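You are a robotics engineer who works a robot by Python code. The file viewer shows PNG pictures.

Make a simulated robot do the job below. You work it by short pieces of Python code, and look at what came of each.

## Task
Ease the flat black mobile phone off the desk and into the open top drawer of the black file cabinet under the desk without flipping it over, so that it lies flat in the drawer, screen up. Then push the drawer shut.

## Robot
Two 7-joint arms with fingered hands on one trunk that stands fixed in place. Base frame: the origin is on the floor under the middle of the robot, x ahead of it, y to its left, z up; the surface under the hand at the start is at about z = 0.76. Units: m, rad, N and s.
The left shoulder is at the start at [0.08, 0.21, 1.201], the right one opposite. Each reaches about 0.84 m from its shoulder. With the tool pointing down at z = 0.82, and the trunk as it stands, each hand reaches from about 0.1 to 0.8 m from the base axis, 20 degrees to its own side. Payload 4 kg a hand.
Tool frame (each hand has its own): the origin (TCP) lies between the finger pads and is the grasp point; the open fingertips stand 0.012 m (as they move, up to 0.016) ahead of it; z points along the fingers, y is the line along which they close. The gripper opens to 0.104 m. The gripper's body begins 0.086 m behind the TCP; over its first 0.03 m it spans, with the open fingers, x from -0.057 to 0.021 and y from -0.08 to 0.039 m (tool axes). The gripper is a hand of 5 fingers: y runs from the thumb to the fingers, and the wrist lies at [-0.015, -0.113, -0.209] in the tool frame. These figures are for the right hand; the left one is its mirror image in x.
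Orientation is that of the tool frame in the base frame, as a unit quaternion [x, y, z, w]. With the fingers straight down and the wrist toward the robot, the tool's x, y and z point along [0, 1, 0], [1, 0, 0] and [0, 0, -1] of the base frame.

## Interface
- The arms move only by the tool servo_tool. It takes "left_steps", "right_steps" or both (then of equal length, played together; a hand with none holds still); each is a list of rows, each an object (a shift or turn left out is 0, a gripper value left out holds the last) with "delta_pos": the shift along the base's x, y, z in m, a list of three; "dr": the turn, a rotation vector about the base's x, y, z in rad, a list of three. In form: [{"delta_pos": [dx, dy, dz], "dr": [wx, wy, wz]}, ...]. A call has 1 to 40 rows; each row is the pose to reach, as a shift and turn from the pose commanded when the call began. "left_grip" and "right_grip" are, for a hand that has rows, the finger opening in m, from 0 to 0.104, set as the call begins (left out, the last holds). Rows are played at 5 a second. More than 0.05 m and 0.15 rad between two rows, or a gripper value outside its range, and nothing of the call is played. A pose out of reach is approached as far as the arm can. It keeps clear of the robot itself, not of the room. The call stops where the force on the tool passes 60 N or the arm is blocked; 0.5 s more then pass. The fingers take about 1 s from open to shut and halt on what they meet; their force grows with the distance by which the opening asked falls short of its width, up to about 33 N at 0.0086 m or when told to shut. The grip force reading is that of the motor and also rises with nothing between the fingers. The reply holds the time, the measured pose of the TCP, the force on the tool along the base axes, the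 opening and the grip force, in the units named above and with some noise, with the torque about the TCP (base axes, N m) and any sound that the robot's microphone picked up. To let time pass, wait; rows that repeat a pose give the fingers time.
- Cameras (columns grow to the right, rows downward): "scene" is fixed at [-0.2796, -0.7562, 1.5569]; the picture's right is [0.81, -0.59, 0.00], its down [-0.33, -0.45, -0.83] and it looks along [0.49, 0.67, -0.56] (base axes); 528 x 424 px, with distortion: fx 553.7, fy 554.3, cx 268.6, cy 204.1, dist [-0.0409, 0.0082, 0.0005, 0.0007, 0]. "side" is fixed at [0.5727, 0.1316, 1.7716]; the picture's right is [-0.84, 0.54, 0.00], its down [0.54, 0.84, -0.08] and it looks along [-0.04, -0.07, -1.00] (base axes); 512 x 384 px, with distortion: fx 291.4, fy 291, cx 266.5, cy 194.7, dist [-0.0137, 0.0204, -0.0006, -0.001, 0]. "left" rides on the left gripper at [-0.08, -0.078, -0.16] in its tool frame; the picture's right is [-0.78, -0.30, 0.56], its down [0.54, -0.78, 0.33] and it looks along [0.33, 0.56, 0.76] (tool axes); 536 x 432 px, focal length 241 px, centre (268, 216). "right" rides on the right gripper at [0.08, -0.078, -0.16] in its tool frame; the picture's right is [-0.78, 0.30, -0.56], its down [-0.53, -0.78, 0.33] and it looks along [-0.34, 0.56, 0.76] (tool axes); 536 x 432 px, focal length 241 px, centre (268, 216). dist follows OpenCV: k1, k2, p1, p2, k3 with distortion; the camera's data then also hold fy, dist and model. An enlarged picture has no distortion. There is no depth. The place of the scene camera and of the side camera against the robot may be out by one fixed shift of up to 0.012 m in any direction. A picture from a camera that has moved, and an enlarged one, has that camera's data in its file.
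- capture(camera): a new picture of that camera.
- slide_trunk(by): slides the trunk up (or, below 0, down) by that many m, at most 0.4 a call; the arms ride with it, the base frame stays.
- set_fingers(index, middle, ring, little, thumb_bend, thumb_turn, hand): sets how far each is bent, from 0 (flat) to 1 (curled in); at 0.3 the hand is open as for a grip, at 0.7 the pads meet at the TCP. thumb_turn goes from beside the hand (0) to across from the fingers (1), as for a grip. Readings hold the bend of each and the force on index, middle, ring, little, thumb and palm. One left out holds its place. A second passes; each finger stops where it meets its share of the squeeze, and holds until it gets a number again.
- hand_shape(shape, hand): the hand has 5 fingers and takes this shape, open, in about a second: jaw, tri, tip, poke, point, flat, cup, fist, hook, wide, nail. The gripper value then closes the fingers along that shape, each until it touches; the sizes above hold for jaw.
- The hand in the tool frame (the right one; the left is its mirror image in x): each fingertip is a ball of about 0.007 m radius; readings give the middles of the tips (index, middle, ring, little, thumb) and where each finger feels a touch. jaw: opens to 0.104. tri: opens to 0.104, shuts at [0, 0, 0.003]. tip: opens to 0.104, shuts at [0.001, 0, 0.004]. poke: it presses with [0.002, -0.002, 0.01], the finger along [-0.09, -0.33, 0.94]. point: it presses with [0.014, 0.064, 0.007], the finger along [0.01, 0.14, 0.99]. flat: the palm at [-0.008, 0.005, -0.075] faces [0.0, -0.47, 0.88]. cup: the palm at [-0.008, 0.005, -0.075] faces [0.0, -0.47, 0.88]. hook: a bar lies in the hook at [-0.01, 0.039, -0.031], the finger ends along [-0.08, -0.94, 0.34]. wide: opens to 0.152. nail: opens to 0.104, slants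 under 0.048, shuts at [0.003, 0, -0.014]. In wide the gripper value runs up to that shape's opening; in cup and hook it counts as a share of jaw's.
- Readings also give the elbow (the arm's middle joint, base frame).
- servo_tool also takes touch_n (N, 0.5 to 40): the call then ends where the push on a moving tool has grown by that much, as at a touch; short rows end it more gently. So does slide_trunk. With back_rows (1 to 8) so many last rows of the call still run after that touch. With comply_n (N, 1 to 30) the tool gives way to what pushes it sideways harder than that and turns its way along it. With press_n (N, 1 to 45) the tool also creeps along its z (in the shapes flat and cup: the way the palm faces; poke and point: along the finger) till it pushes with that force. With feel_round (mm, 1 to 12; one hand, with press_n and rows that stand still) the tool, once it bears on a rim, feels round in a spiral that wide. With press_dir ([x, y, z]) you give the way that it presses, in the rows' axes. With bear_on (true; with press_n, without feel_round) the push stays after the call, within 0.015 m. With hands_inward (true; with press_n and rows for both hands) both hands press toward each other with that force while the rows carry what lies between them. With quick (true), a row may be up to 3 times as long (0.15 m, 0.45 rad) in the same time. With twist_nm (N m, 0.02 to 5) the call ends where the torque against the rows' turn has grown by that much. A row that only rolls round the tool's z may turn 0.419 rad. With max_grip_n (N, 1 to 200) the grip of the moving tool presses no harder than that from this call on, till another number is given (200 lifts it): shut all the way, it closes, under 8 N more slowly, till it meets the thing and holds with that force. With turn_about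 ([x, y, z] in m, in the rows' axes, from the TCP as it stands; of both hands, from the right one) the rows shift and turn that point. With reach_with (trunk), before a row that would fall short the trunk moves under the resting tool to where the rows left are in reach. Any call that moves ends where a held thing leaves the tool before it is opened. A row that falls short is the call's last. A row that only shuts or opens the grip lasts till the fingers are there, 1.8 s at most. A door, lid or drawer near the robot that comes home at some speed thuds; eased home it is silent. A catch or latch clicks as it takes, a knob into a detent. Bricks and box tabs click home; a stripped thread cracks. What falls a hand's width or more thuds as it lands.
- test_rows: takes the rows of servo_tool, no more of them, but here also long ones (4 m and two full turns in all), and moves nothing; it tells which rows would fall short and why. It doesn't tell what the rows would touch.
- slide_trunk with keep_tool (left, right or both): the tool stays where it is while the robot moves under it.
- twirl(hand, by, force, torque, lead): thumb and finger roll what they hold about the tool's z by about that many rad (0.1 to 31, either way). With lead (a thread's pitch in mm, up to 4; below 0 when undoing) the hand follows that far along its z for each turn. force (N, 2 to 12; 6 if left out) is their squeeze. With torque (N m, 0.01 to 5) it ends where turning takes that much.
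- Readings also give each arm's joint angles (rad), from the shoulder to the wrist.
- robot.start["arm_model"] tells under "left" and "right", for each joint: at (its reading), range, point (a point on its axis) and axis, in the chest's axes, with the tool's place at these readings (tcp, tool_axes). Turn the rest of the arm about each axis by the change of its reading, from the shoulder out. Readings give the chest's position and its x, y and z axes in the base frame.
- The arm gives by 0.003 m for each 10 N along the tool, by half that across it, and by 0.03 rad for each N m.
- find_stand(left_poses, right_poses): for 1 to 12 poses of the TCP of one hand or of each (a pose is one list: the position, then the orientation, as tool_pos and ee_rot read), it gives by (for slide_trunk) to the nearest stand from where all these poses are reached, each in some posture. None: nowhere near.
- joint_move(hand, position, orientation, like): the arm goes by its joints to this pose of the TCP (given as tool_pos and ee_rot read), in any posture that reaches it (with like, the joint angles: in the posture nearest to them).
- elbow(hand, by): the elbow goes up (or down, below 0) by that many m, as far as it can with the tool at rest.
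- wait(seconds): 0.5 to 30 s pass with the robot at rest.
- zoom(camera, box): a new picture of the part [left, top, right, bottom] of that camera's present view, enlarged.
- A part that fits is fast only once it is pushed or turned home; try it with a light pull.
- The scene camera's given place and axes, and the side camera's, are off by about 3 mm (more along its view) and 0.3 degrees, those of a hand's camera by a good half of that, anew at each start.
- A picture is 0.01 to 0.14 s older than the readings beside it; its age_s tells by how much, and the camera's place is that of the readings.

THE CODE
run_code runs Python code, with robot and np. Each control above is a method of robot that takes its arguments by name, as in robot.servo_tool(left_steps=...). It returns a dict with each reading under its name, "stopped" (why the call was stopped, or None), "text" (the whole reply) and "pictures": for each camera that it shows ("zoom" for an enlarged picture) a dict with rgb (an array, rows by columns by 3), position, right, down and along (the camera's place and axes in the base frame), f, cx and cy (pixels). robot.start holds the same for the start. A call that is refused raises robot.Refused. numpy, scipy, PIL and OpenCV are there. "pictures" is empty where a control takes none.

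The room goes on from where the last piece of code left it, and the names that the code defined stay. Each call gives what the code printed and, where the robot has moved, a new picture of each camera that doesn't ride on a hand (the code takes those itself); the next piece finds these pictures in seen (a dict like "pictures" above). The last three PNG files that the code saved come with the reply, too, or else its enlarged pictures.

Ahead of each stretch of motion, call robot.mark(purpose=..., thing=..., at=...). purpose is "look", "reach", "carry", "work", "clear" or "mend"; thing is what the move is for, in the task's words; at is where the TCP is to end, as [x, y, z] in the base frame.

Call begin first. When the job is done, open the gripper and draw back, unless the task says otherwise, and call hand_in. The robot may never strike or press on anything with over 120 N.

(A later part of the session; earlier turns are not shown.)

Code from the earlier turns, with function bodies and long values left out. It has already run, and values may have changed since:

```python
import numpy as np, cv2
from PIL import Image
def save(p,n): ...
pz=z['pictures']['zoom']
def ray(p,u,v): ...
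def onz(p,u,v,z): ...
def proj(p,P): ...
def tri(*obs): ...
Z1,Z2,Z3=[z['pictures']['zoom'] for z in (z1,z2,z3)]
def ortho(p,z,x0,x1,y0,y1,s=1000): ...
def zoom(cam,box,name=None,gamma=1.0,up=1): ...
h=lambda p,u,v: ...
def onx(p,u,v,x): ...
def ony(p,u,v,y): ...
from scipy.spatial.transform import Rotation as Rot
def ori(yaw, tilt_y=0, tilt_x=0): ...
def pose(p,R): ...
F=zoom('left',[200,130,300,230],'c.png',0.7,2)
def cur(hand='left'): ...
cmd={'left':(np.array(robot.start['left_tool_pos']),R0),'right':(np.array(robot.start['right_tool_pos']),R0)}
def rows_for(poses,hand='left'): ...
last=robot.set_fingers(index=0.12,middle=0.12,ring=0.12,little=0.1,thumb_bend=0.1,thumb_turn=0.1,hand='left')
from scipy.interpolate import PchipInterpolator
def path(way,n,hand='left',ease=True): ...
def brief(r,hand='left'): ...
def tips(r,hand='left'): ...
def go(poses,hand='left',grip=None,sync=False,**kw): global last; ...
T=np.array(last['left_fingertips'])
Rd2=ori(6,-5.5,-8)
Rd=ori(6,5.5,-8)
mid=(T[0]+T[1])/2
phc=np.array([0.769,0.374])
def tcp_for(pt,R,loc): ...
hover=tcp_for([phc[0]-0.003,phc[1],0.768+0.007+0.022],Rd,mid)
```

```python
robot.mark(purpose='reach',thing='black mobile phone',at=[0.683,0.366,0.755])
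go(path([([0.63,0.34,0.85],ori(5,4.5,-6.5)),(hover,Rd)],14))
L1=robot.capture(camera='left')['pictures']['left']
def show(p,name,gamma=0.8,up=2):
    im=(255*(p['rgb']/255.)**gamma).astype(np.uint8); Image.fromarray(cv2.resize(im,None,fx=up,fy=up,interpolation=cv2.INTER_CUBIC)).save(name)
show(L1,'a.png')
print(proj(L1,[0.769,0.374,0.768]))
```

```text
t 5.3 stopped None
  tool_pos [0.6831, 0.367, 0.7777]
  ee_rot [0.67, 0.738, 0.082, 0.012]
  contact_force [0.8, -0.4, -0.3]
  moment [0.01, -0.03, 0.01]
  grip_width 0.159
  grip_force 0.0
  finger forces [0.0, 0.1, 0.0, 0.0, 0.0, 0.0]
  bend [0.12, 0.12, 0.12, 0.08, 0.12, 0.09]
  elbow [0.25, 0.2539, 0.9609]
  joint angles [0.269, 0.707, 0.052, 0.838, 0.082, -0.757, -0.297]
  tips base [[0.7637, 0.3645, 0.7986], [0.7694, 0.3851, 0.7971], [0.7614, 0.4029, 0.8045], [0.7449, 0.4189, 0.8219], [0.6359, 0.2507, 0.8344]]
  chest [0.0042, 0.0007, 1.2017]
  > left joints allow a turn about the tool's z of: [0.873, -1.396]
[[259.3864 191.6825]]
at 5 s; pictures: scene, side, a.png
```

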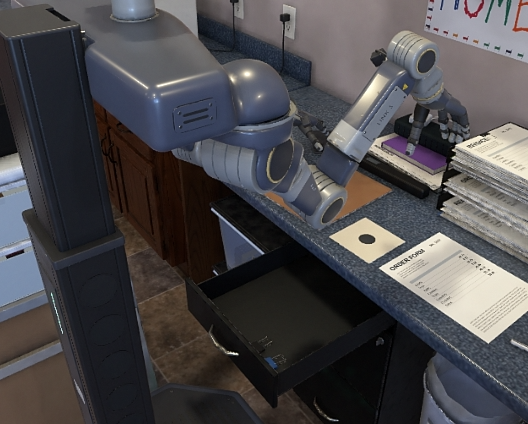

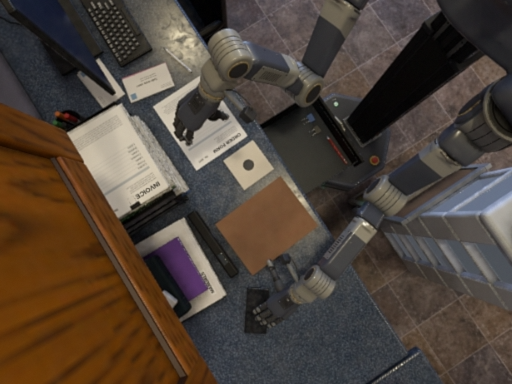

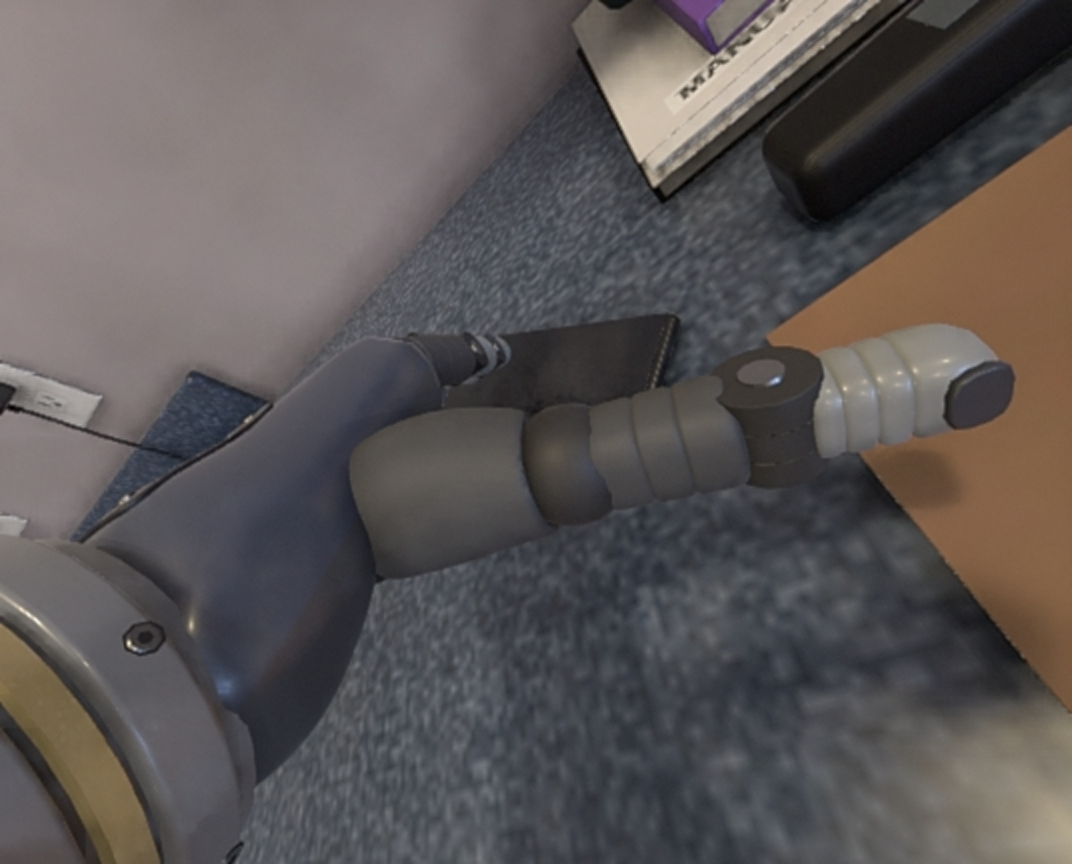

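```python
print('corner',tri(h(L1,674,316),h(F,645,303),(pz,206,83)), 'sheet',tri(h(L1,767,338),h(F,757,336),(Z1,165,239)))
p0,_=cmd['left']
go([(p0-[0,0,0.004*i],Rd) for i in range(1,10)],touch_n=3)
```

```text
corner (array([0.7565, 0.2931, 0.7567]), [0.0018, 0.0007, 0.0021]) sheet (array([0.7161, 0.2671, 0.7614]), [0.0024, 0.0011, 0.002])
t 7.5 stopped stopped in row 8 (left hand): the force on the tool changed by as much as was asked; the commanded pose now lies on the row's line, as far along as the tool got
  tool_pos [0.6833, 0.3675, 0.7557]
  ee_rot [0.669, 0.738, 0.089, 0.015]
  contact_force [0.3, 0.3, 2.1]
  moment [0.01, -0.17, 0.07]
  grip_width 0.1611
  grip_force 1.0
  finger forces [0.0, 1.7, 0.0, 0.0, 0.0, 0.0]
  bend [0.09, 0.12, 0.12, 0.08, 0.11, 0.09]
  elbow [0.2523, 0.2566, 0.961]
  joint angles [0.271, 0.698, 0.052, 0.77, 0.093, -0.67, -0.311]
  tips base [[0.768, 0.3643, 0.7795], [0.7687, 0.3848, 0.7748], [0.7612, 0.4033, 0.7838], [0.7445, 0.4192, 0.8011], [0.6354, 0.2508, 0.811]]
  chest [0.0037, 0.0005, 1.2017]
  > left joints allow a turn about the tool's z of: [0.873, -1.222]
  > stopped in row 8 (left hand): the force on the tool changed by as much as was asked; the commanded pose now lies on the row's line, as far along as the tool got
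at 7 s; pictures: scene, side
```

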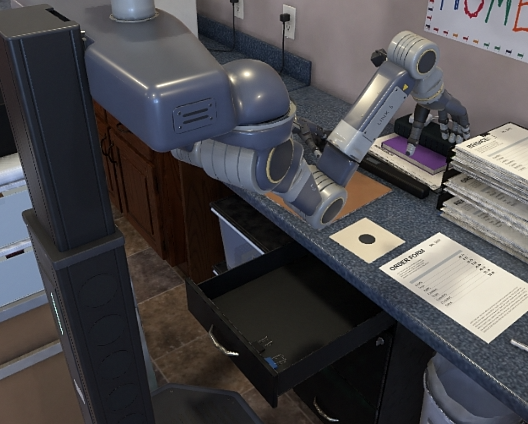

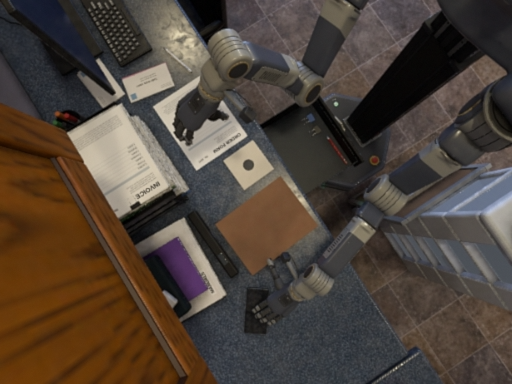

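```python
cmd['left']=(np.array([hover[0],hover[1],0.7555]),Rd)
p0,_=cmd['left']
tgt=p0+[-0.19,0.005,0]
robot.mark(purpose='work',thing='black mobile phone',at=[float(x) for x in tgt])
go([(p0,Rd)]+path([(tgt,Rd)],18),press_n=5,press_dir=[0,0,-1],sync=True)
G=zoom('side',[240,220,350,320],'a.png',0.7,2)
L2=robot.capture(camera='left')['pictures']['left']; show(L2,'b.png')
```

```text
t 11.8 stopped None
  tool_pos [0.4948, 0.3709, 0.7448]
  ee_rot [0.669, 0.737, 0.091, 0.017]
  contact_force [1.8, 0.3, 6.6]
  moment [0.11, -0.42, -0.03]
  grip_width 0.16
  grip_force 2.9
  finger forces [0.0, 5.6, 0.1, 0.0, 0.0, 0.0]
  bend [0.11, 0.12, 0.12, 0.08, 0.1, 0.09]
  elbow [0.0875, 0.2099, 0.9005]
  joint angles [0.393, 0.086, 0.101, 1.534, 0.276, -0.85, -0.534]
  tips base [[0.5761, 0.3674, 0.7681], [0.5801, 0.3891, 0.7651], [0.5726, 0.4066, 0.7734], [0.5558, 0.4225, 0.7906], [0.4461, 0.2545, 0.8011]]
  chest [0.0025, -0.0005, 1.2002]
  > left joints allow a turn about the tool's z of: [2.967, -3.316]
at 12 s; pictures: scene, side, a.png, b.png
```

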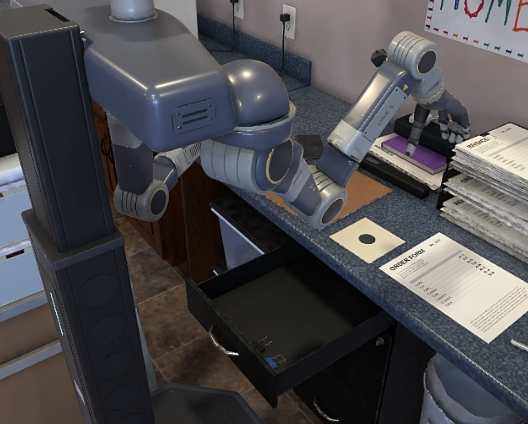

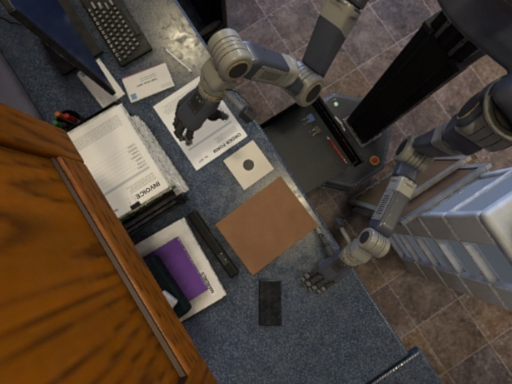

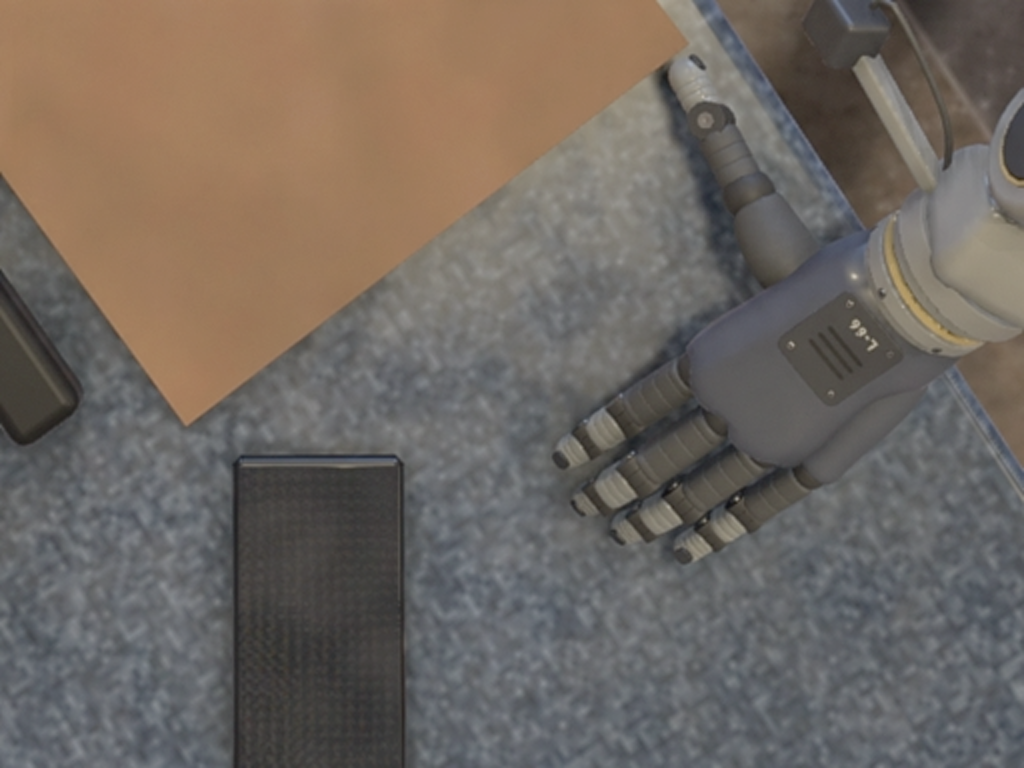

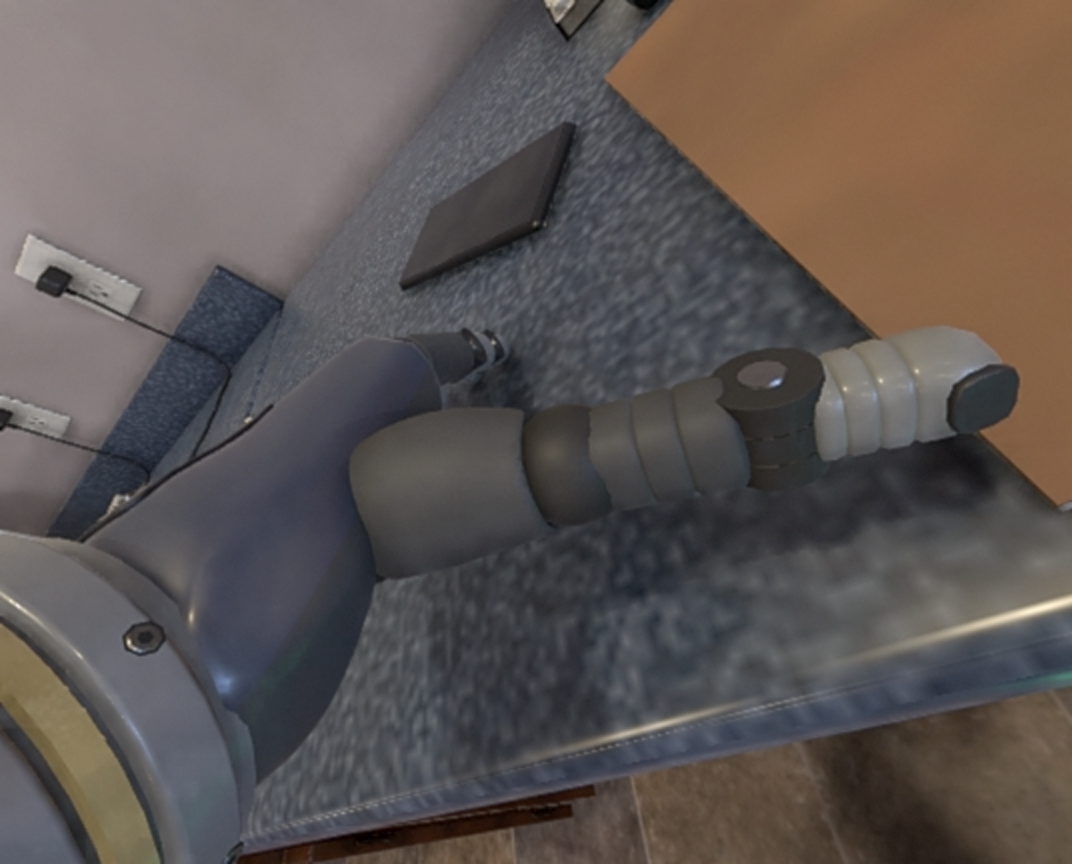

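```python
P2=zoom('side',[230,265,310,340],'a.png',0.7,2)
P3=zoom('left',[185,45,305,160],'b.png',0.7,2)
print({k:v for k,v in P2.items() if k!='rgb'})
```

```text
{'position': array([0.5727, 0.1316, 1.7716]), 'right': array([-0.8412,  0.5406,  0.    ]), 'down': array([ 0.5389,  0.8386, -0.0793]), 'along': array([-0.0429, -0.0667, -0.9968]), 'f': 1481.4, 'cx': 237.7, 'cy': -358.3, 'age_s': 0.037}
at 12 s; pictures: a.png, b.png
```

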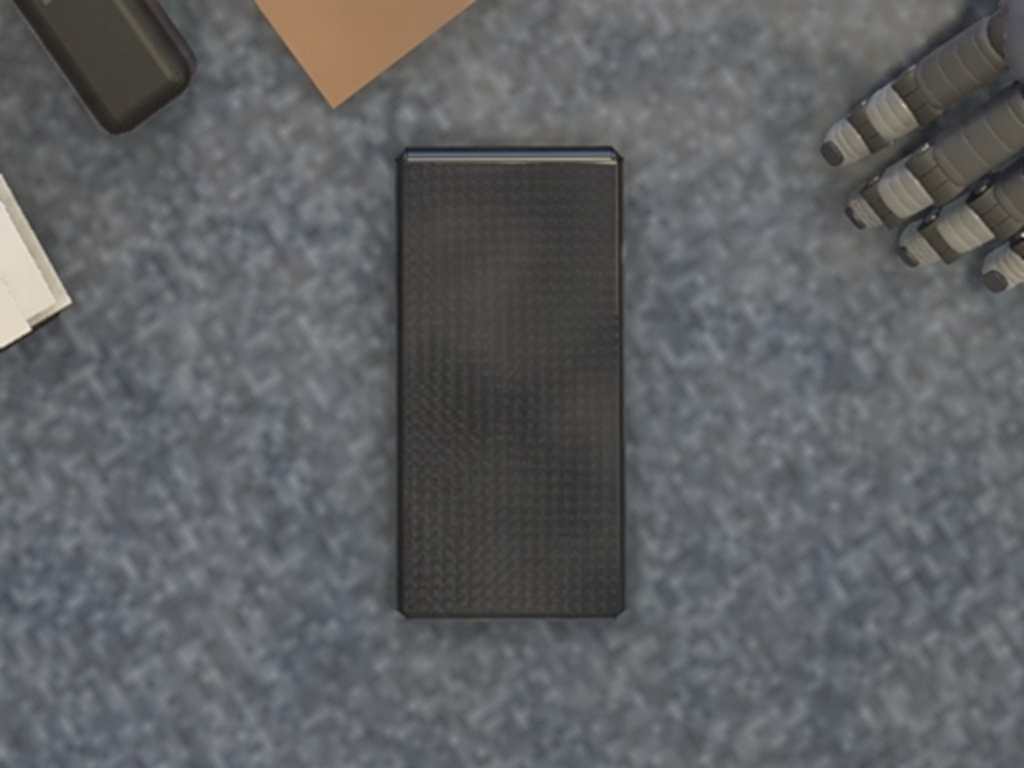

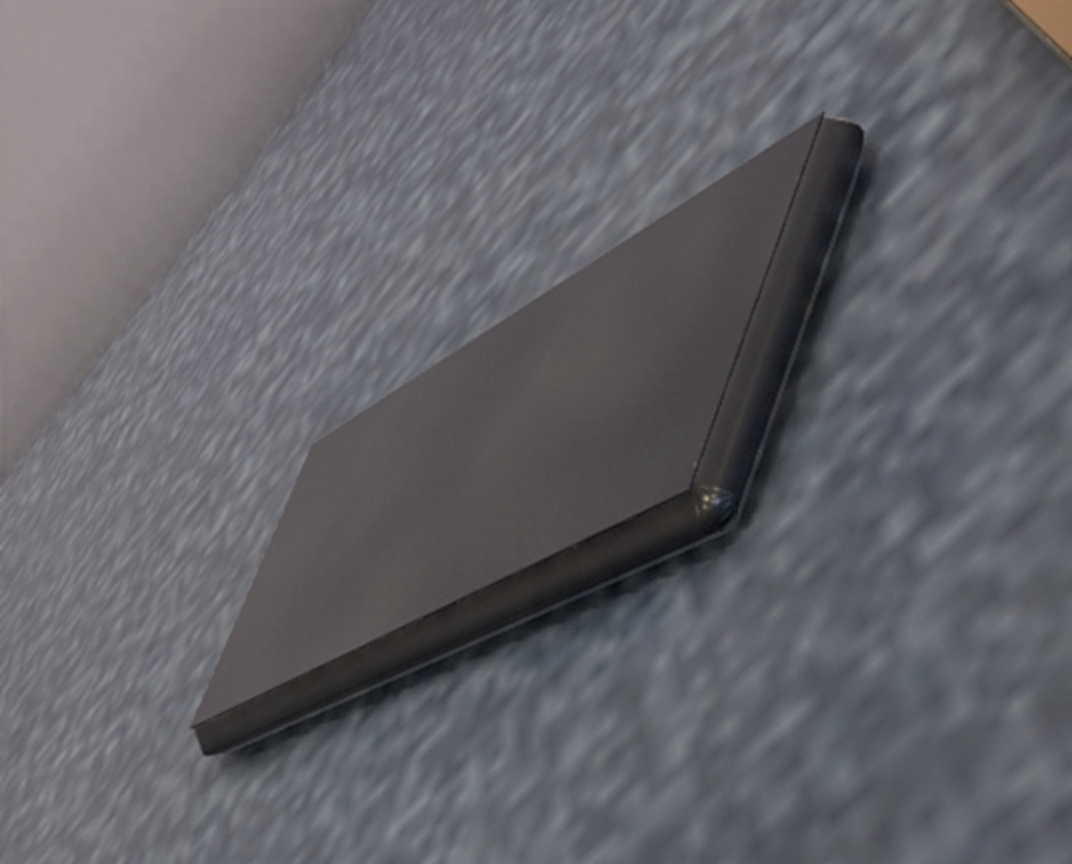

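```python
cs=[(404,163),(617,163),(619,611),(405,611)]
cl=[(824,112),(691,489),(192,727),(315,444)]
for a,b in zip(cs,cl): print(tri(h(P2,*a),h(P3,*b)), onz(*h(P2,*a),0.768), onz(*h(P3,*b),0.768))
Q=np.array([onz(*h(P2,*a),0.765) for a in [(397,150),(624,150),(625,617),(397,617)]])
def rect(Q):
    c=Q.mean(0); u=(Q[2]+Q[3]-Q[0]-Q[1])/2; v=(Q[0]+Q[3]-Q[1]-Q[2])/2
    print('centre',c,'len',np.linalg.norm(u),'wid',np.linalg.norm(v),'ang',np.degrees(np.arctan2(u[1],u[0])))
    return c,u/np.linalg.norm(u),v/np.linalg.norm(v)
c,u,v=rect(Q)
rect(np.array([onz(*h(P3,*b),0.768) for b in cl]))
T=np.array(last['left_fingertips']); print(T)
```

```text
(array([0.7079, 0.296 , 0.7681]), [0.0018, 0.0018]) [0.7079 0.2978 0.768 ] [0.7073 0.2943 0.768 ]
(array([0.6487, 0.3344, 0.7672]), [0.0018, 0.0018]) [0.6484 0.3361 0.768 ] [0.6466 0.3321 0.768 ]
(array([0.7266, 0.4566, 0.7674]), [0.001, 0.001]) [0.7262 0.4573 0.768 ] [0.7249 0.4545 0.768 ]
(array([0.7856, 0.4182, 0.7679]), [0.0012, 0.0012]) [0.7852 0.4194 0.768 ] [0.7847 0.4165 0.768 ]
centre [0.7168 0.3773 0.765 ] len 0.15064855865129492 wid 0.07531335532851602 ang 57.2838109361775
centre [0.7159 0.3743 0.768 ] len 0.1450069822943746 wid 0.07121930748172309 ang 57.52251208627525
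[[-0.0096  0.0833 -0.0113]
 [ 0.0111  0.0887 -0.0054]
 [ 0.03    0.0841 -0.0127]
 [ 0.0492  0.0717 -0.0303]
 [-0.1047 -0.0493 -0.0755]]
at 12 s; pictures: none, as the robot has not moved
```

```python
c=np.array([0.7163,0.3752]); 
Rh=ori(-3,9,-8); mid=(T[0]+T[1])/2
print(Rh.apply(T))
land=tcp_for([0.776,0.3615,0.7685],Rh,mid)
d=np.array([-0.985,0.17,0]); end=land+0.145*d
p0,_=cmd['left']
way=[(p0+[0.012,0,0.022],Rd),((p0+land)/2+[0,0,0.04],ori(1.5,7,-8)),(land+[-0.004,0,0.022],Rh),(land,Rh)]
pp=path(way,14)
for p,R in pp: print(np.round(p+R.apply(T[1]),4))
print(land,end,robot.test_rows(left_steps=rows_for(pp+[(end,Rh)]))['text'])
```

```text
[[ 0.0801 -0.0173  0.021 ]
 [ 0.0874  0.0036  0.0192]
 [ 0.0828  0.0215  0.0287]
 [ 0.0689  0.0388  0.0472]
 [-0.0652 -0.1108  0.0507]]
[0.5836 0.3893 0.7719]
[0.5895 0.3893 0.7827]
[0.5995 0.3891 0.7894]
[0.6152 0.3879 0.7955]
[0.636  0.3856 0.8007]
[0.6596 0.3829 0.8043]
[0.6826 0.3805 0.8055]
[0.7075 0.3781 0.8046]
[0.7335 0.3755 0.8021]
[0.7554 0.3735 0.7983]
[0.7699 0.3722 0.7937]
[0.7763 0.3719 0.7885]
[0.7789 0.3719 0.7772]
[0.7796 0.3719 0.7676]
[0.6922 0.3683 0.7484] [0.5494 0.393  0.7484] every row is in reach
left fingertips at the last pose, as now bent (base frame): [[0.627, 0.376, 0.765], [0.635, 0.397, 0.763], [0.63, 0.415, 0.772], [0.615, 0.432, 0.791], [0.481, 0.282, 0.794]]
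at 12 s; pictures: scene, side
```

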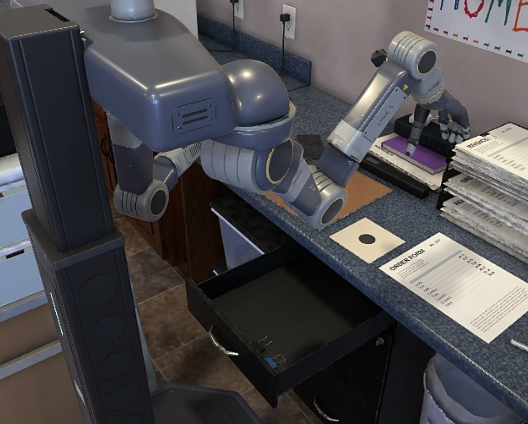

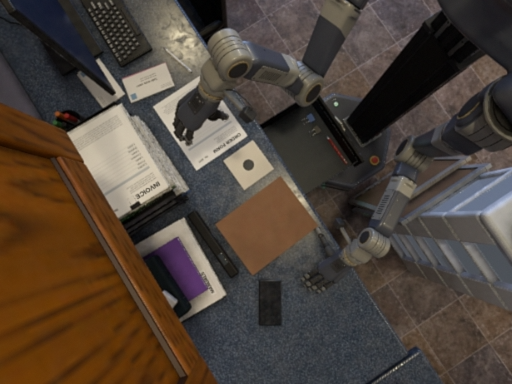

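```python
import re,json
def test_tips(rows,hand='left'):
    t=robot.test_rows(**{hand+'_steps':rows})['text']
    return np.array(json.loads(re.search(r'base frame\): (\[\[.*\]\])',t).group(1)))
def sync_cmd(hand='left',n=5):
    Tl=np.array(last[hand+'_fingertips']); acc=[]
    for i in range(n):
        o=np.ones(3)*0.001*i/n
        acc.append(test_tips([{'delta_pos':o.tolist()}],hand)-o)
    W=np.mean(acc,0); R=cmd[hand][1]
    off=W-R.apply(Tl); print('cmd est',off.mean(0),'spread',off.std(0),'was',cmd[hand][0])
    cmd[hand]=(off.mean(0),R)
sync_cmd()
p0,_=cmd['left']
way=[(p0+[0.010,0,0.026],Rd),((p0+land)/2+[0,0,0.04],ori(1.5,7,-8)),(land+[-0.004,0,0.022],Rh),(land,Rh)]
pp=path(way,15)
print(test_tips(rows_for(pp)))
robot.mark(purpose='mend',thing='black mobile phone',at=[float(x) for x in land])
go(pp)
G=zoom('side',[230,250,330,340],'a.png',0.7,2)
```

```text
cmd est [0.4924 0.3708 0.7401] spread [0.0004 0.0002 0.0001] was [0.4948 0.3709 0.7448]
[[0.772 0.351 0.769]
 [0.78  0.372 0.768]
 [0.775 0.39  0.777]
 [0.761 0.407 0.796]
 [0.627 0.258 0.799]]
t 15.3 stopped None
  tool_pos [0.6917, 0.3697, 0.7493]
  ee_rot [0.725, 0.681, 0.102, -0.003]
  contact_force [-0.5, -0.7, 0.9]
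  moment [-0.01, 0.02, -0.01]
  grip_width 0.1604
  grip_force 0.1
  finger forces [0.1, 0.0, 0.1, 0.0, 0.1, 0.0]
  bend [0.11, 0.12, 0.12, 0.08, 0.09, 0.09]
  elbow [0.2634, 0.2639, 0.9703]
  joint angles [0.305, 0.757, 0.024, 0.654, 0.246, -0.644, -0.583]
  tips base [[0.7719, 0.3526, 0.7701], [0.7793, 0.3737, 0.7694], [0.7745, 0.3914, 0.7776], [0.7607, 0.4087, 0.7961], [0.6267, 0.2591, 0.8007]]
  chest [0.003, 0.0021, 1.2013]
  > left joints allow a turn about the tool's z of: [0.524, -1.222]
at 15 s; pictures: scene, side, a.png
```

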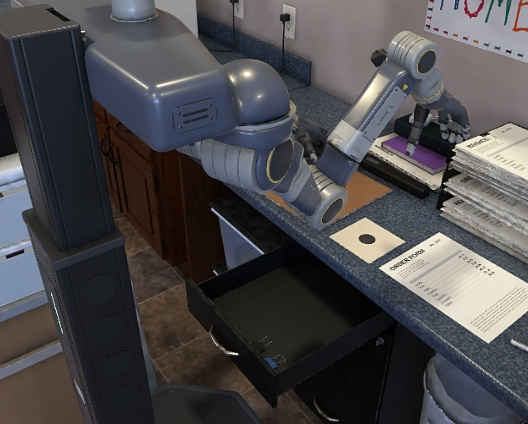

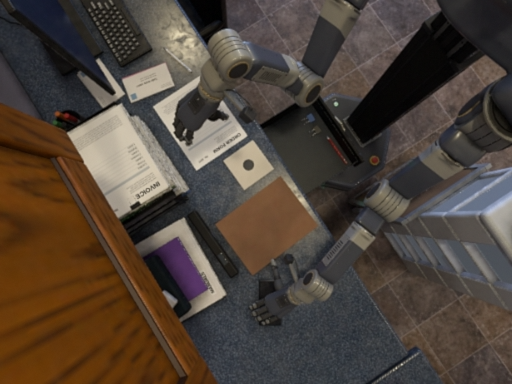

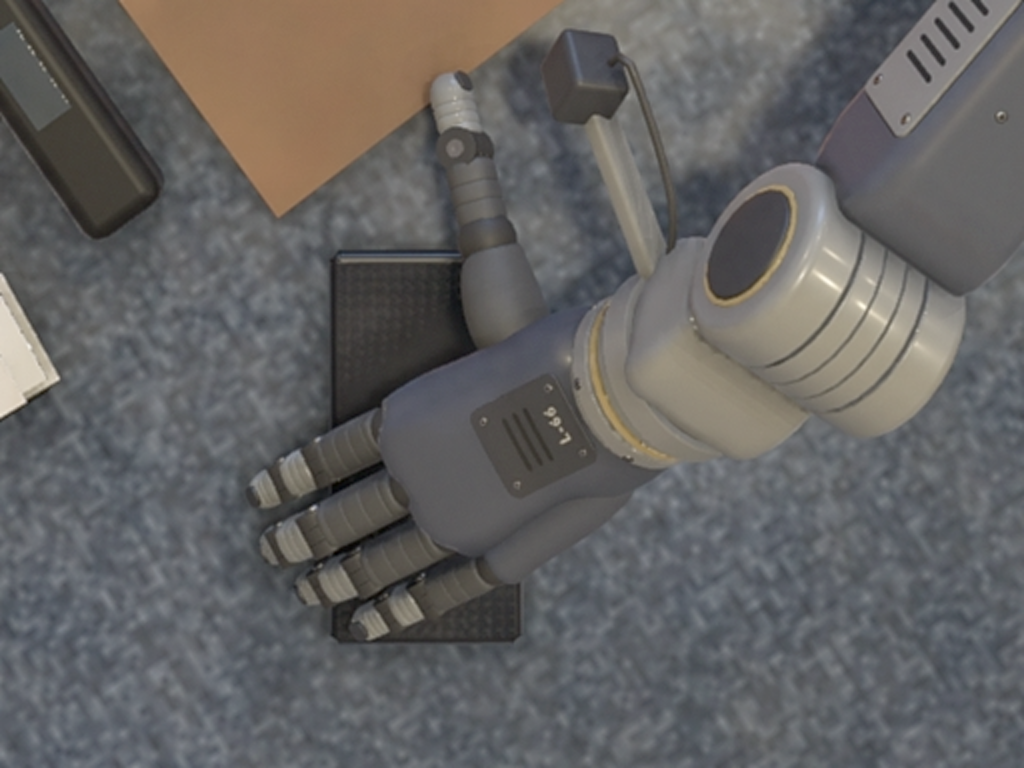

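```python
p0,_=cmd['left']
end=p0+[-0.14,0.003,-0.0015]
pp=[(np.array([p[0],p[1],p0[2]-0.0015]),R) for p,R in path([(end,Rh)],15)]
robot.mark(purpose='work',thing='black mobile phone',at=[float(x) for x in end])
go(pp)
G=zoom('side',[250,225,360,325],'a.png',0.7,2)
L3=robot.capture(camera='left')['pictures']['left']; show(L3,'b.png')
```

```text
t 18.7 stopped None
  tool_pos [0.5542, 0.3712, 0.7477]
  ee_rot [0.726, 0.68, 0.102, -0.002]
  contact_force [-0.6, 0.1, 0.9]
  moment [0.03, -0.03, 0.05]
  grip_width 0.1605
  grip_force 0.9
  finger forces [0.3, 0.1, 0.3, 0.0, 0.1, 0.0]
  bend [0.11, 0.11, 0.12, 0.08, 0.08, 0.1]
  elbow [0.142, 0.235, 0.9082]
  joint angles [0.401, 0.281, 0.047, 1.333, 0.311, -0.874, -0.677]
  tips base [[0.6343, 0.3539, 0.7686], [0.6437, 0.3734, 0.7693], [0.6371, 0.3927, 0.7761], [0.6233, 0.4101, 0.7945], [0.4888, 0.2609, 0.7991]]
  chest [0.0032, -0.0006, 1.2007]
  > left joints allow a turn about the tool's z of: [2.094, -2.793]
at 19 s; pictures: scene, side, a.png, b.png
```

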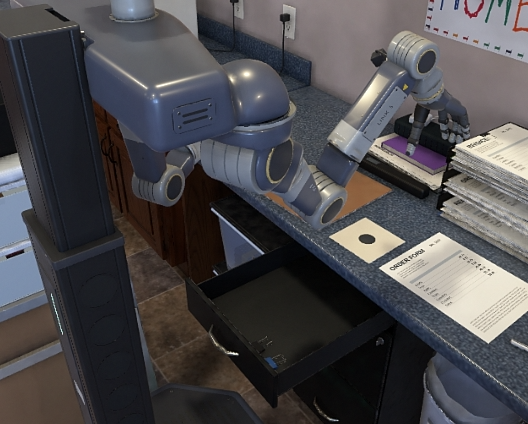

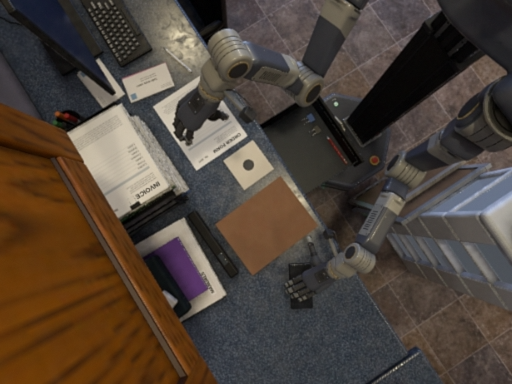

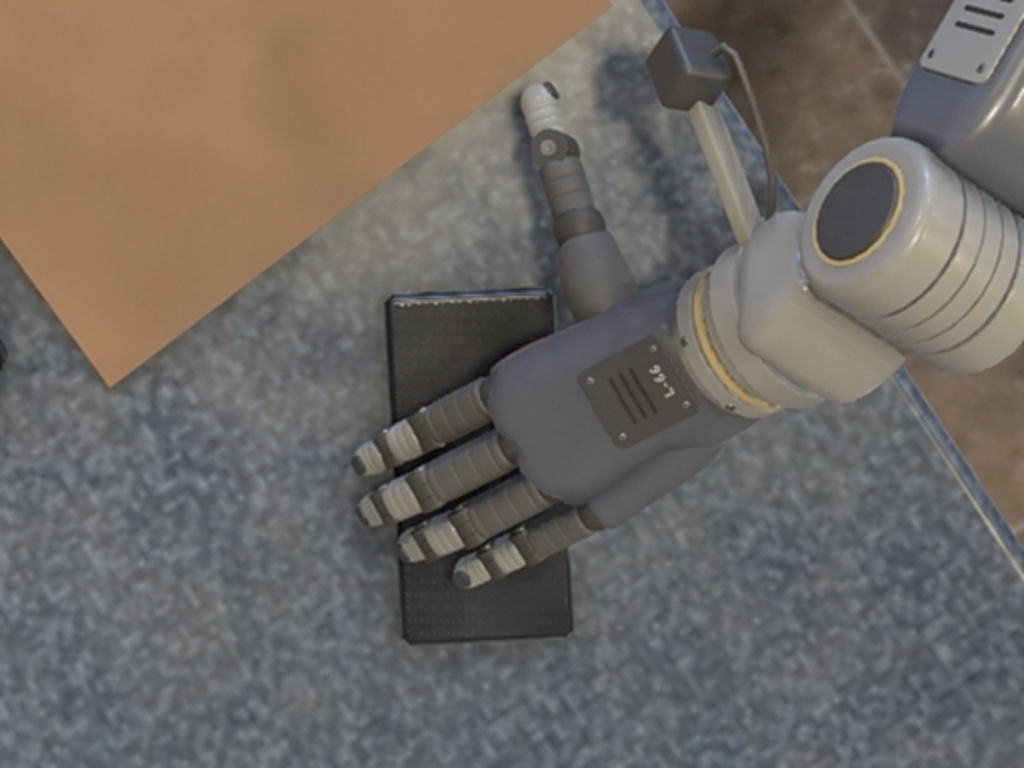

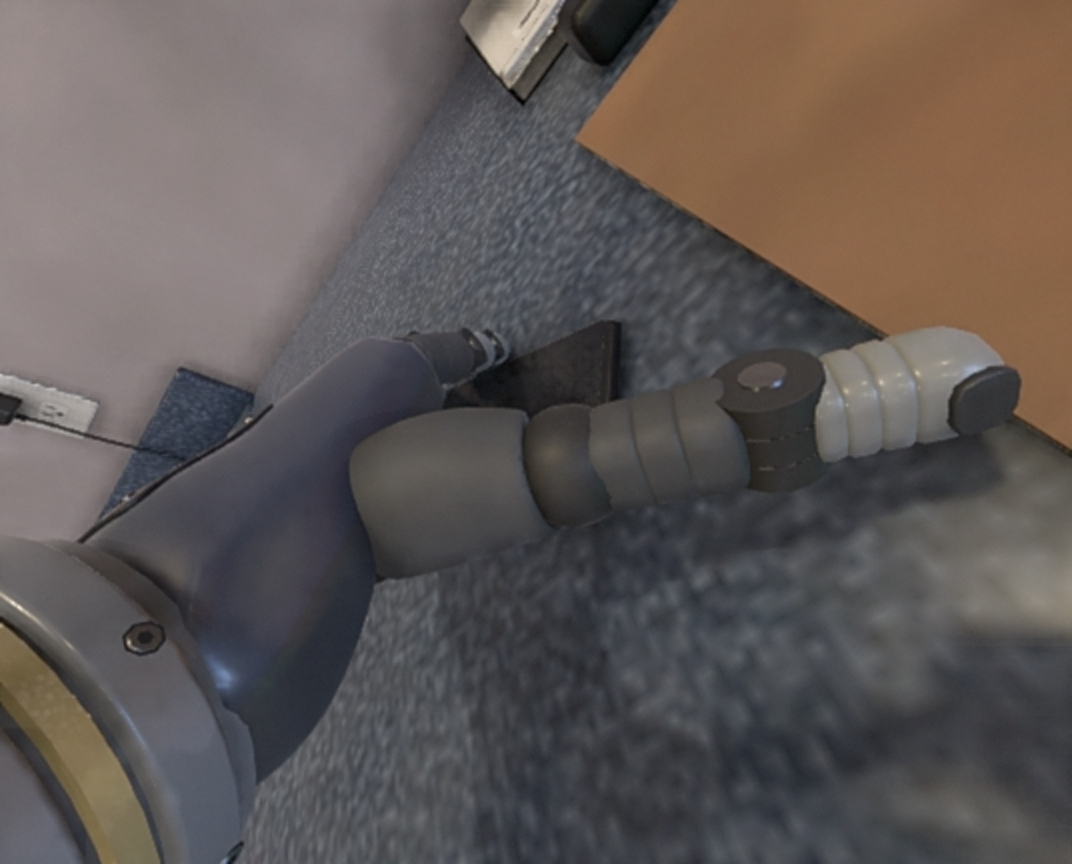

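```python
Q=np.array([onz(*h(G,*a),0.765) for a in [(385,296),(553,288),(574,635),(404,644)]])
c3,u3,v3=rect(Q)
c3=c3+[-0.0005,-0.002,0]
yaw=np.degrees(np.arctan2(u3[1],u3[0]))-90
print(c3,yaw)
Rg=ori(yaw)
gp=np.array([c3[0],c3[1],0.772])-0.003*u3
way=[(gp+[0,0,0.03],Rg),(gp,Rg),(gp+[-0.01,0,0.05],Rg),([0.40,0.25,0.82],ori(-15)),([0.31,0.10,0.78],ori(0)),([0.31,0.03,0.70],ori(0)),([0.31,0.03,0.60],ori(0))]
print(robot.test_rows(left_steps=rows_for(way))['text'])
```

```text
centre [0.599  0.3872 0.765 ] len 0.15086331248211338 wid 0.07498942149580679 ang 60.10618716586494
[0.5985 0.3852 0.765 ] -29.893812834135062
every row is in reach
left fingertips at the last pose, as now bent (base frame): [[0.393, 0.02, 0.611], [0.401, 0.04, 0.607], [0.394, 0.06, 0.612], [0.381, 0.079, 0.63], [0.26, -0.075, 0.676]]
at 19 s; pictures: scene, side
```

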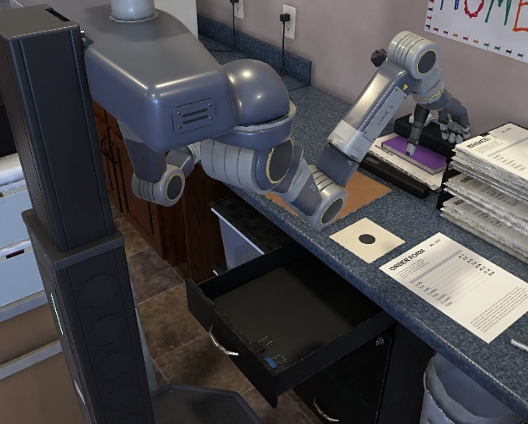

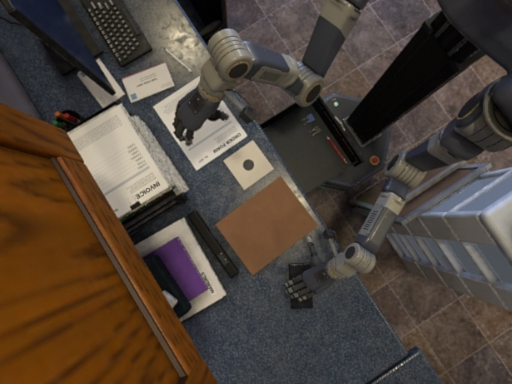

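```python
p0,_=cmd['left']
robot.mark(purpose='reach',thing='black mobile phone',at=[float(x) for x in gp])
go(path([(p0+[0.008,0,0.045],ori(-6,7,-6))],4))
go(path([(p0+[0.025,0.007,0.068],ori(-18,3,-3)),(gp+[0,0,0.038],Rg)],9),grip=0.09)
print(last['left_shape'],last['left_fingertips'])
L4=robot.capture(camera='left')['pictures']['left']; show(L4,'b.png')
G=zoom('side',[250,225,360,325],'a.png',0.7,2)
```

```text
t 20.0 stopped None
  tool_pos [0.5594, 0.3722, 0.7936]
  ee_rot [0.742, 0.665, 0.08, -0.001]
  contact_force [0.0, -0.5, 0.6]
  moment [0.03, -0.02, 0.04]
  grip_width 0.1604
  grip_force 0.1
  finger forces [0.0, 0.0, 0.0, 0.0, 0.0, 0.1]
  bend [0.12, 0.12, 0.12, 0.08, 0.08, 0.1]
  elbow [0.1654, 0.2437, 0.9128]
  joint angles [0.419, 0.37, 0.049, 1.391, 0.325, -1.075, -0.675]
  tips base [[0.639, 0.3525, 0.8126], [0.6474, 0.3728, 0.8094], [0.644, 0.3908, 0.8186], [0.6317, 0.4093, 0.837], [0.4911, 0.2663, 0.8504]]
  chest [0.0034, -0.0005, 1.2007]
  > left joints allow a turn about the tool's z of: [1.92, -2.967]
t 22.1 stopped None
  tool_pos [0.5984, 0.383, 0.8094]
  ee_rot [0.865, 0.503, -0.003, 0.001]
  contact_force [0.2, 0.9, 0.1]
  moment [0.03, 0.01, -0.01]
  grip_width 0.0876
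  grip_force 0.1
  finger forces [0.1, 0.0, 0.0, 0.1, 0.0, 0.1]
  bend [0.35, 0.35, 0.35, 0.36, 0.37, 0.98]
  elbow [0.252, 0.3041, 0.9715]
  joint angles [0.508, 0.761, 0.021, 0.916, 0.55, -1.354, -1.077]
  tips base [[0.6403, 0.3519, 0.8054], [0.649, 0.367, 0.8047], [0.6576, 0.3806, 0.8094], [0.6645, 0.3934, 0.8246], [0.5527, 0.4097, 0.8072]]
  chest [0.0035, 0.0006, 1.2012]
  > left joints allow a turn about the tool's z of: [0.698, -2.618]
jaw [[-0.0063, 0.0518, 0.004], [0.0112, 0.0519, 0.0046], [0.0272, 0.0526, -0.0002], [0.0417, 0.0523, -0.0155], [0.0006, -0.0529, 0.0023]]
at 22 s; pictures: scene, side, b.png, a.png
```

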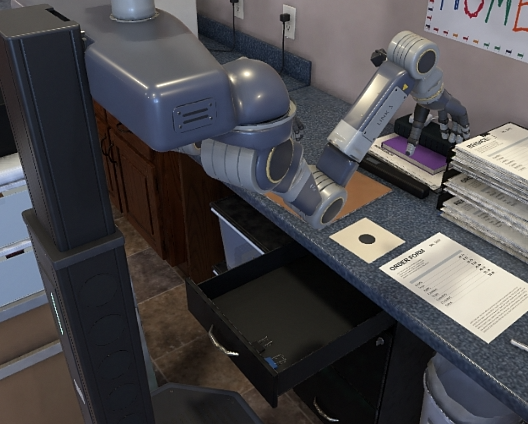

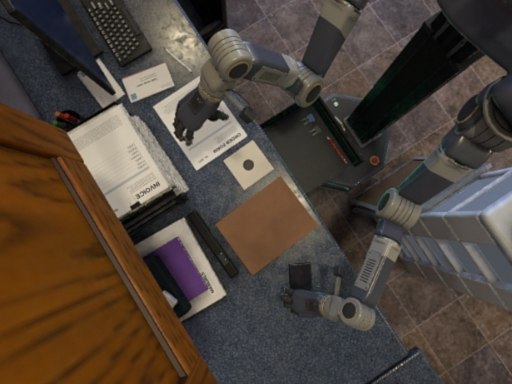

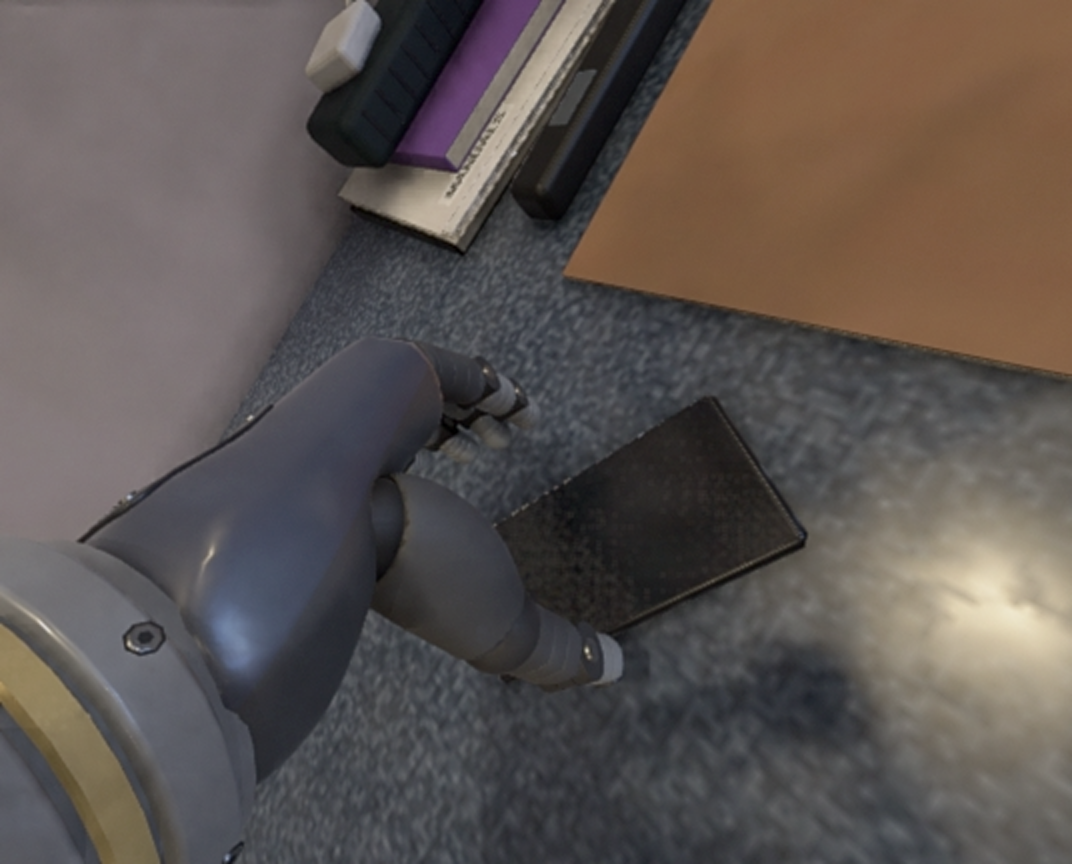

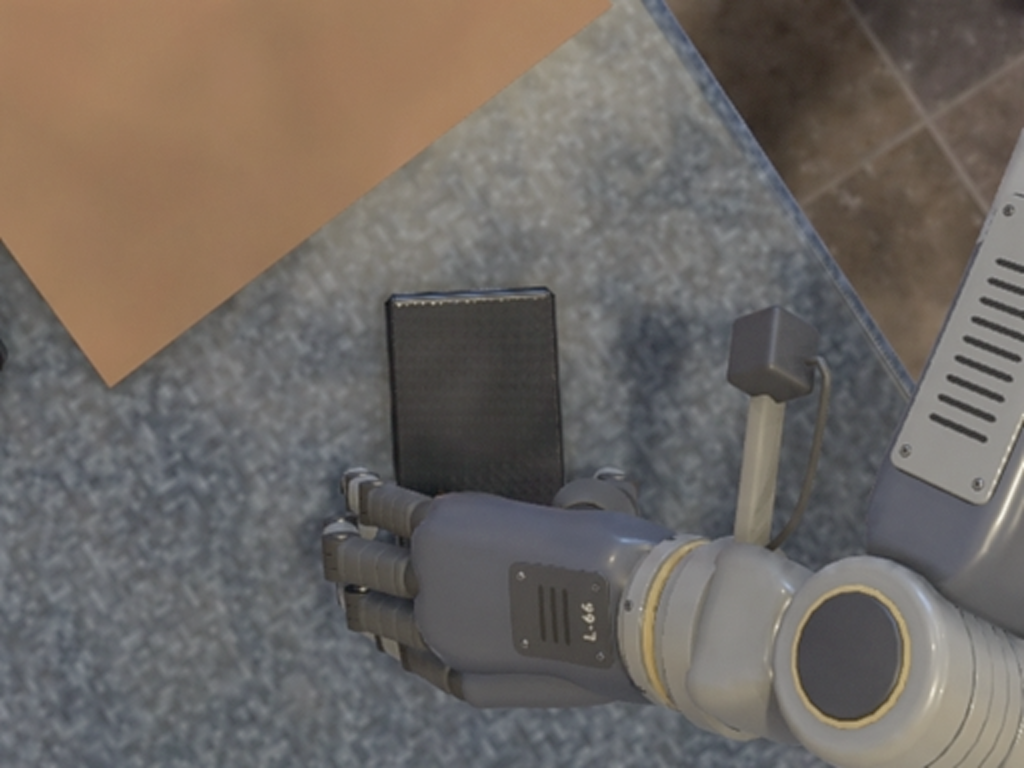

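```python
H=zoom('left',[240,180,420,340],'a.png',0.7,2)
def mark_pts(p,pts,name,gamma=0.7,lines=None):
    im=cv2.resize((255*(p['rgb']/255.)**gamma).astype(np.uint8),None,fx=2,fy=2,interpolation=cv2.INTER_CUBIC)
    for q in proj(p,pts): cv2.circle(im,tuple(int(round(x)) for x in q*2+0.5),3,(255,0,0),-1)
    Image.fromarray(im).save(name)
cc=np.array([c3[0],c3[1],0.768])
pts=[cc+a*0.0725*u3+b*0.0356*v3 for a in (-1,0,1) for b in (-1,1)]
mark_pts(H,pts,'a.png')
print(np.round(proj(H,pts)*2))
```

```text
[[870. 474.]
 [627.  97.]
 [434. 685.]
 [285. 311.]
 [ 89. 852.]
 [  4. 487.]]
at 22 s; pictures: a.png
```

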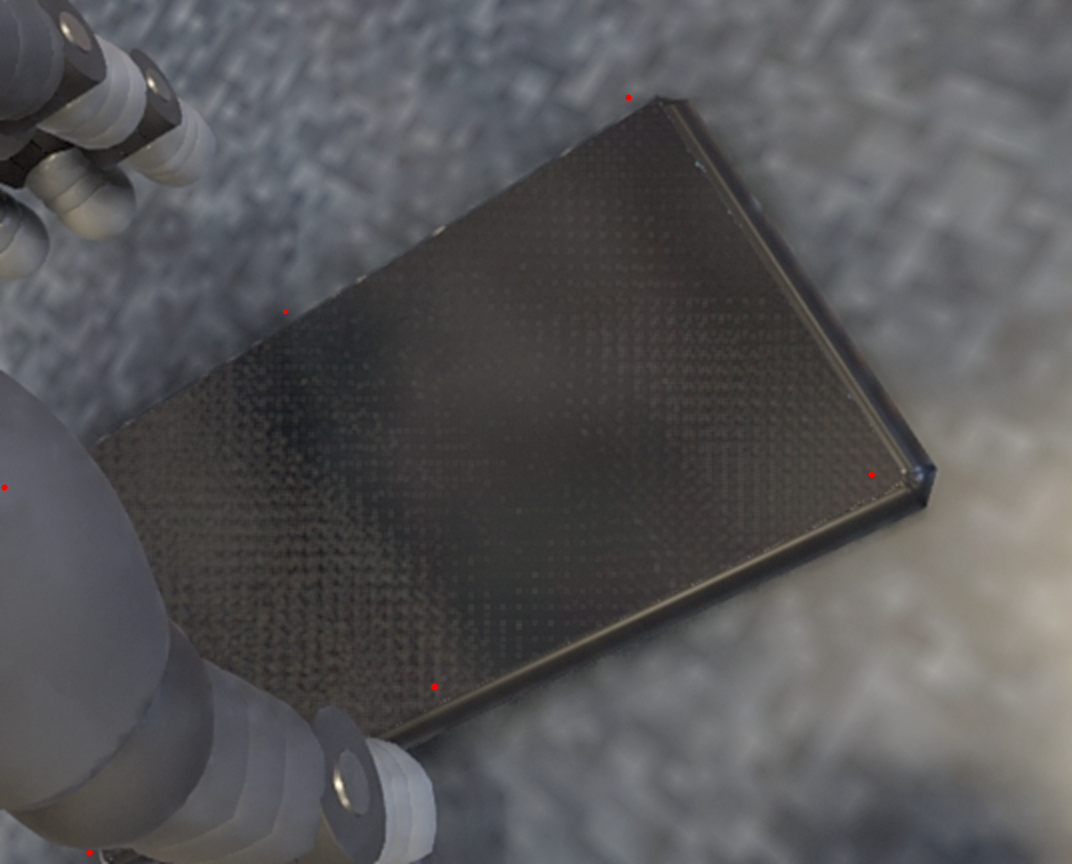

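```python
a=onz(*h(H,655,100),0.768); b=onz(*h(H,908,483),0.768)
e=(a+b)/2-(pts[0]+pts[1])/2; print(a,b,np.linalg.norm(a-b),'along',e@u3,'across',e@v3)
c4=cc+0.75*e
Rg=ori(yaw,0,-1.2)
gp=np.array([c4[0],c4[1],0.771])-0.002*u3
print(gp, Rg.apply(np.array(last['left_fingertips']))[:,2])
robot.mark(purpose='reach',thing='black mobile phone',at=[float(x) for x in gp])
pp=[(gp+[0,0,z],Rg) for z in (0.030,0.022,0.015,0.009,0.005,0.002,0,-0.002,-0.004,-0.006)]
go(pp,touch_n=2.5,sync=True)
H2=zoom('left',[200,160,420,400],'a.png',0.7,2)
```

```text
[0.5888 0.3032 0.768 ] [0.5271 0.3386 0.768 ] 0.07110856154147392 along -0.0034243801446946667 across -0.0031560786732306428
[0.5942 0.3824 0.771 ] [-0.0029 -0.0035  0.0013  0.0166 -0.0034]
t 24.9 stopped stopped in row 9 (left hand): the force on the tool changed by as much as was asked; the commanded pose now lies on the row's line, as far along as the tool got
  tool_pos [0.5953, 0.3828, 0.7716]
  ee_rot [0.864, 0.503, 0.004, 0.01]
  contact_force [-0.4, 0.7, 1.0]
  moment [0.03, 0.05, 0.01]
  grip_width 0.0908
  grip_force 0.1
  finger forces [0.1, 0.0, 0.1, 0.0, 1.2, 0.0]
  bend [0.35, 0.35, 0.35, 0.36, 0.34, 0.98]
  elbow [0.2379, 0.2986, 0.9617]
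  joint angles [0.511, 0.723, 0.037, 0.838, 0.579, -1.255, -1.161]
  tips base [[0.6373, 0.3517, 0.7687], [0.646, 0.3669, 0.7681], [0.6545, 0.3805, 0.7728], [0.6611, 0.3935, 0.7881], [0.5494, 0.4091, 0.7668]]
  chest [0.0031, 0.0004, 1.2012]
  > left joints allow a turn about the tool's z of: [0.524, -2.618]
  > stopped in row 9 (left hand): the force on the tool changed by as much as was asked; the commanded pose now lies on the row's line, as far along as the tool got
at 25 s; pictures: scene, side, a.png
```

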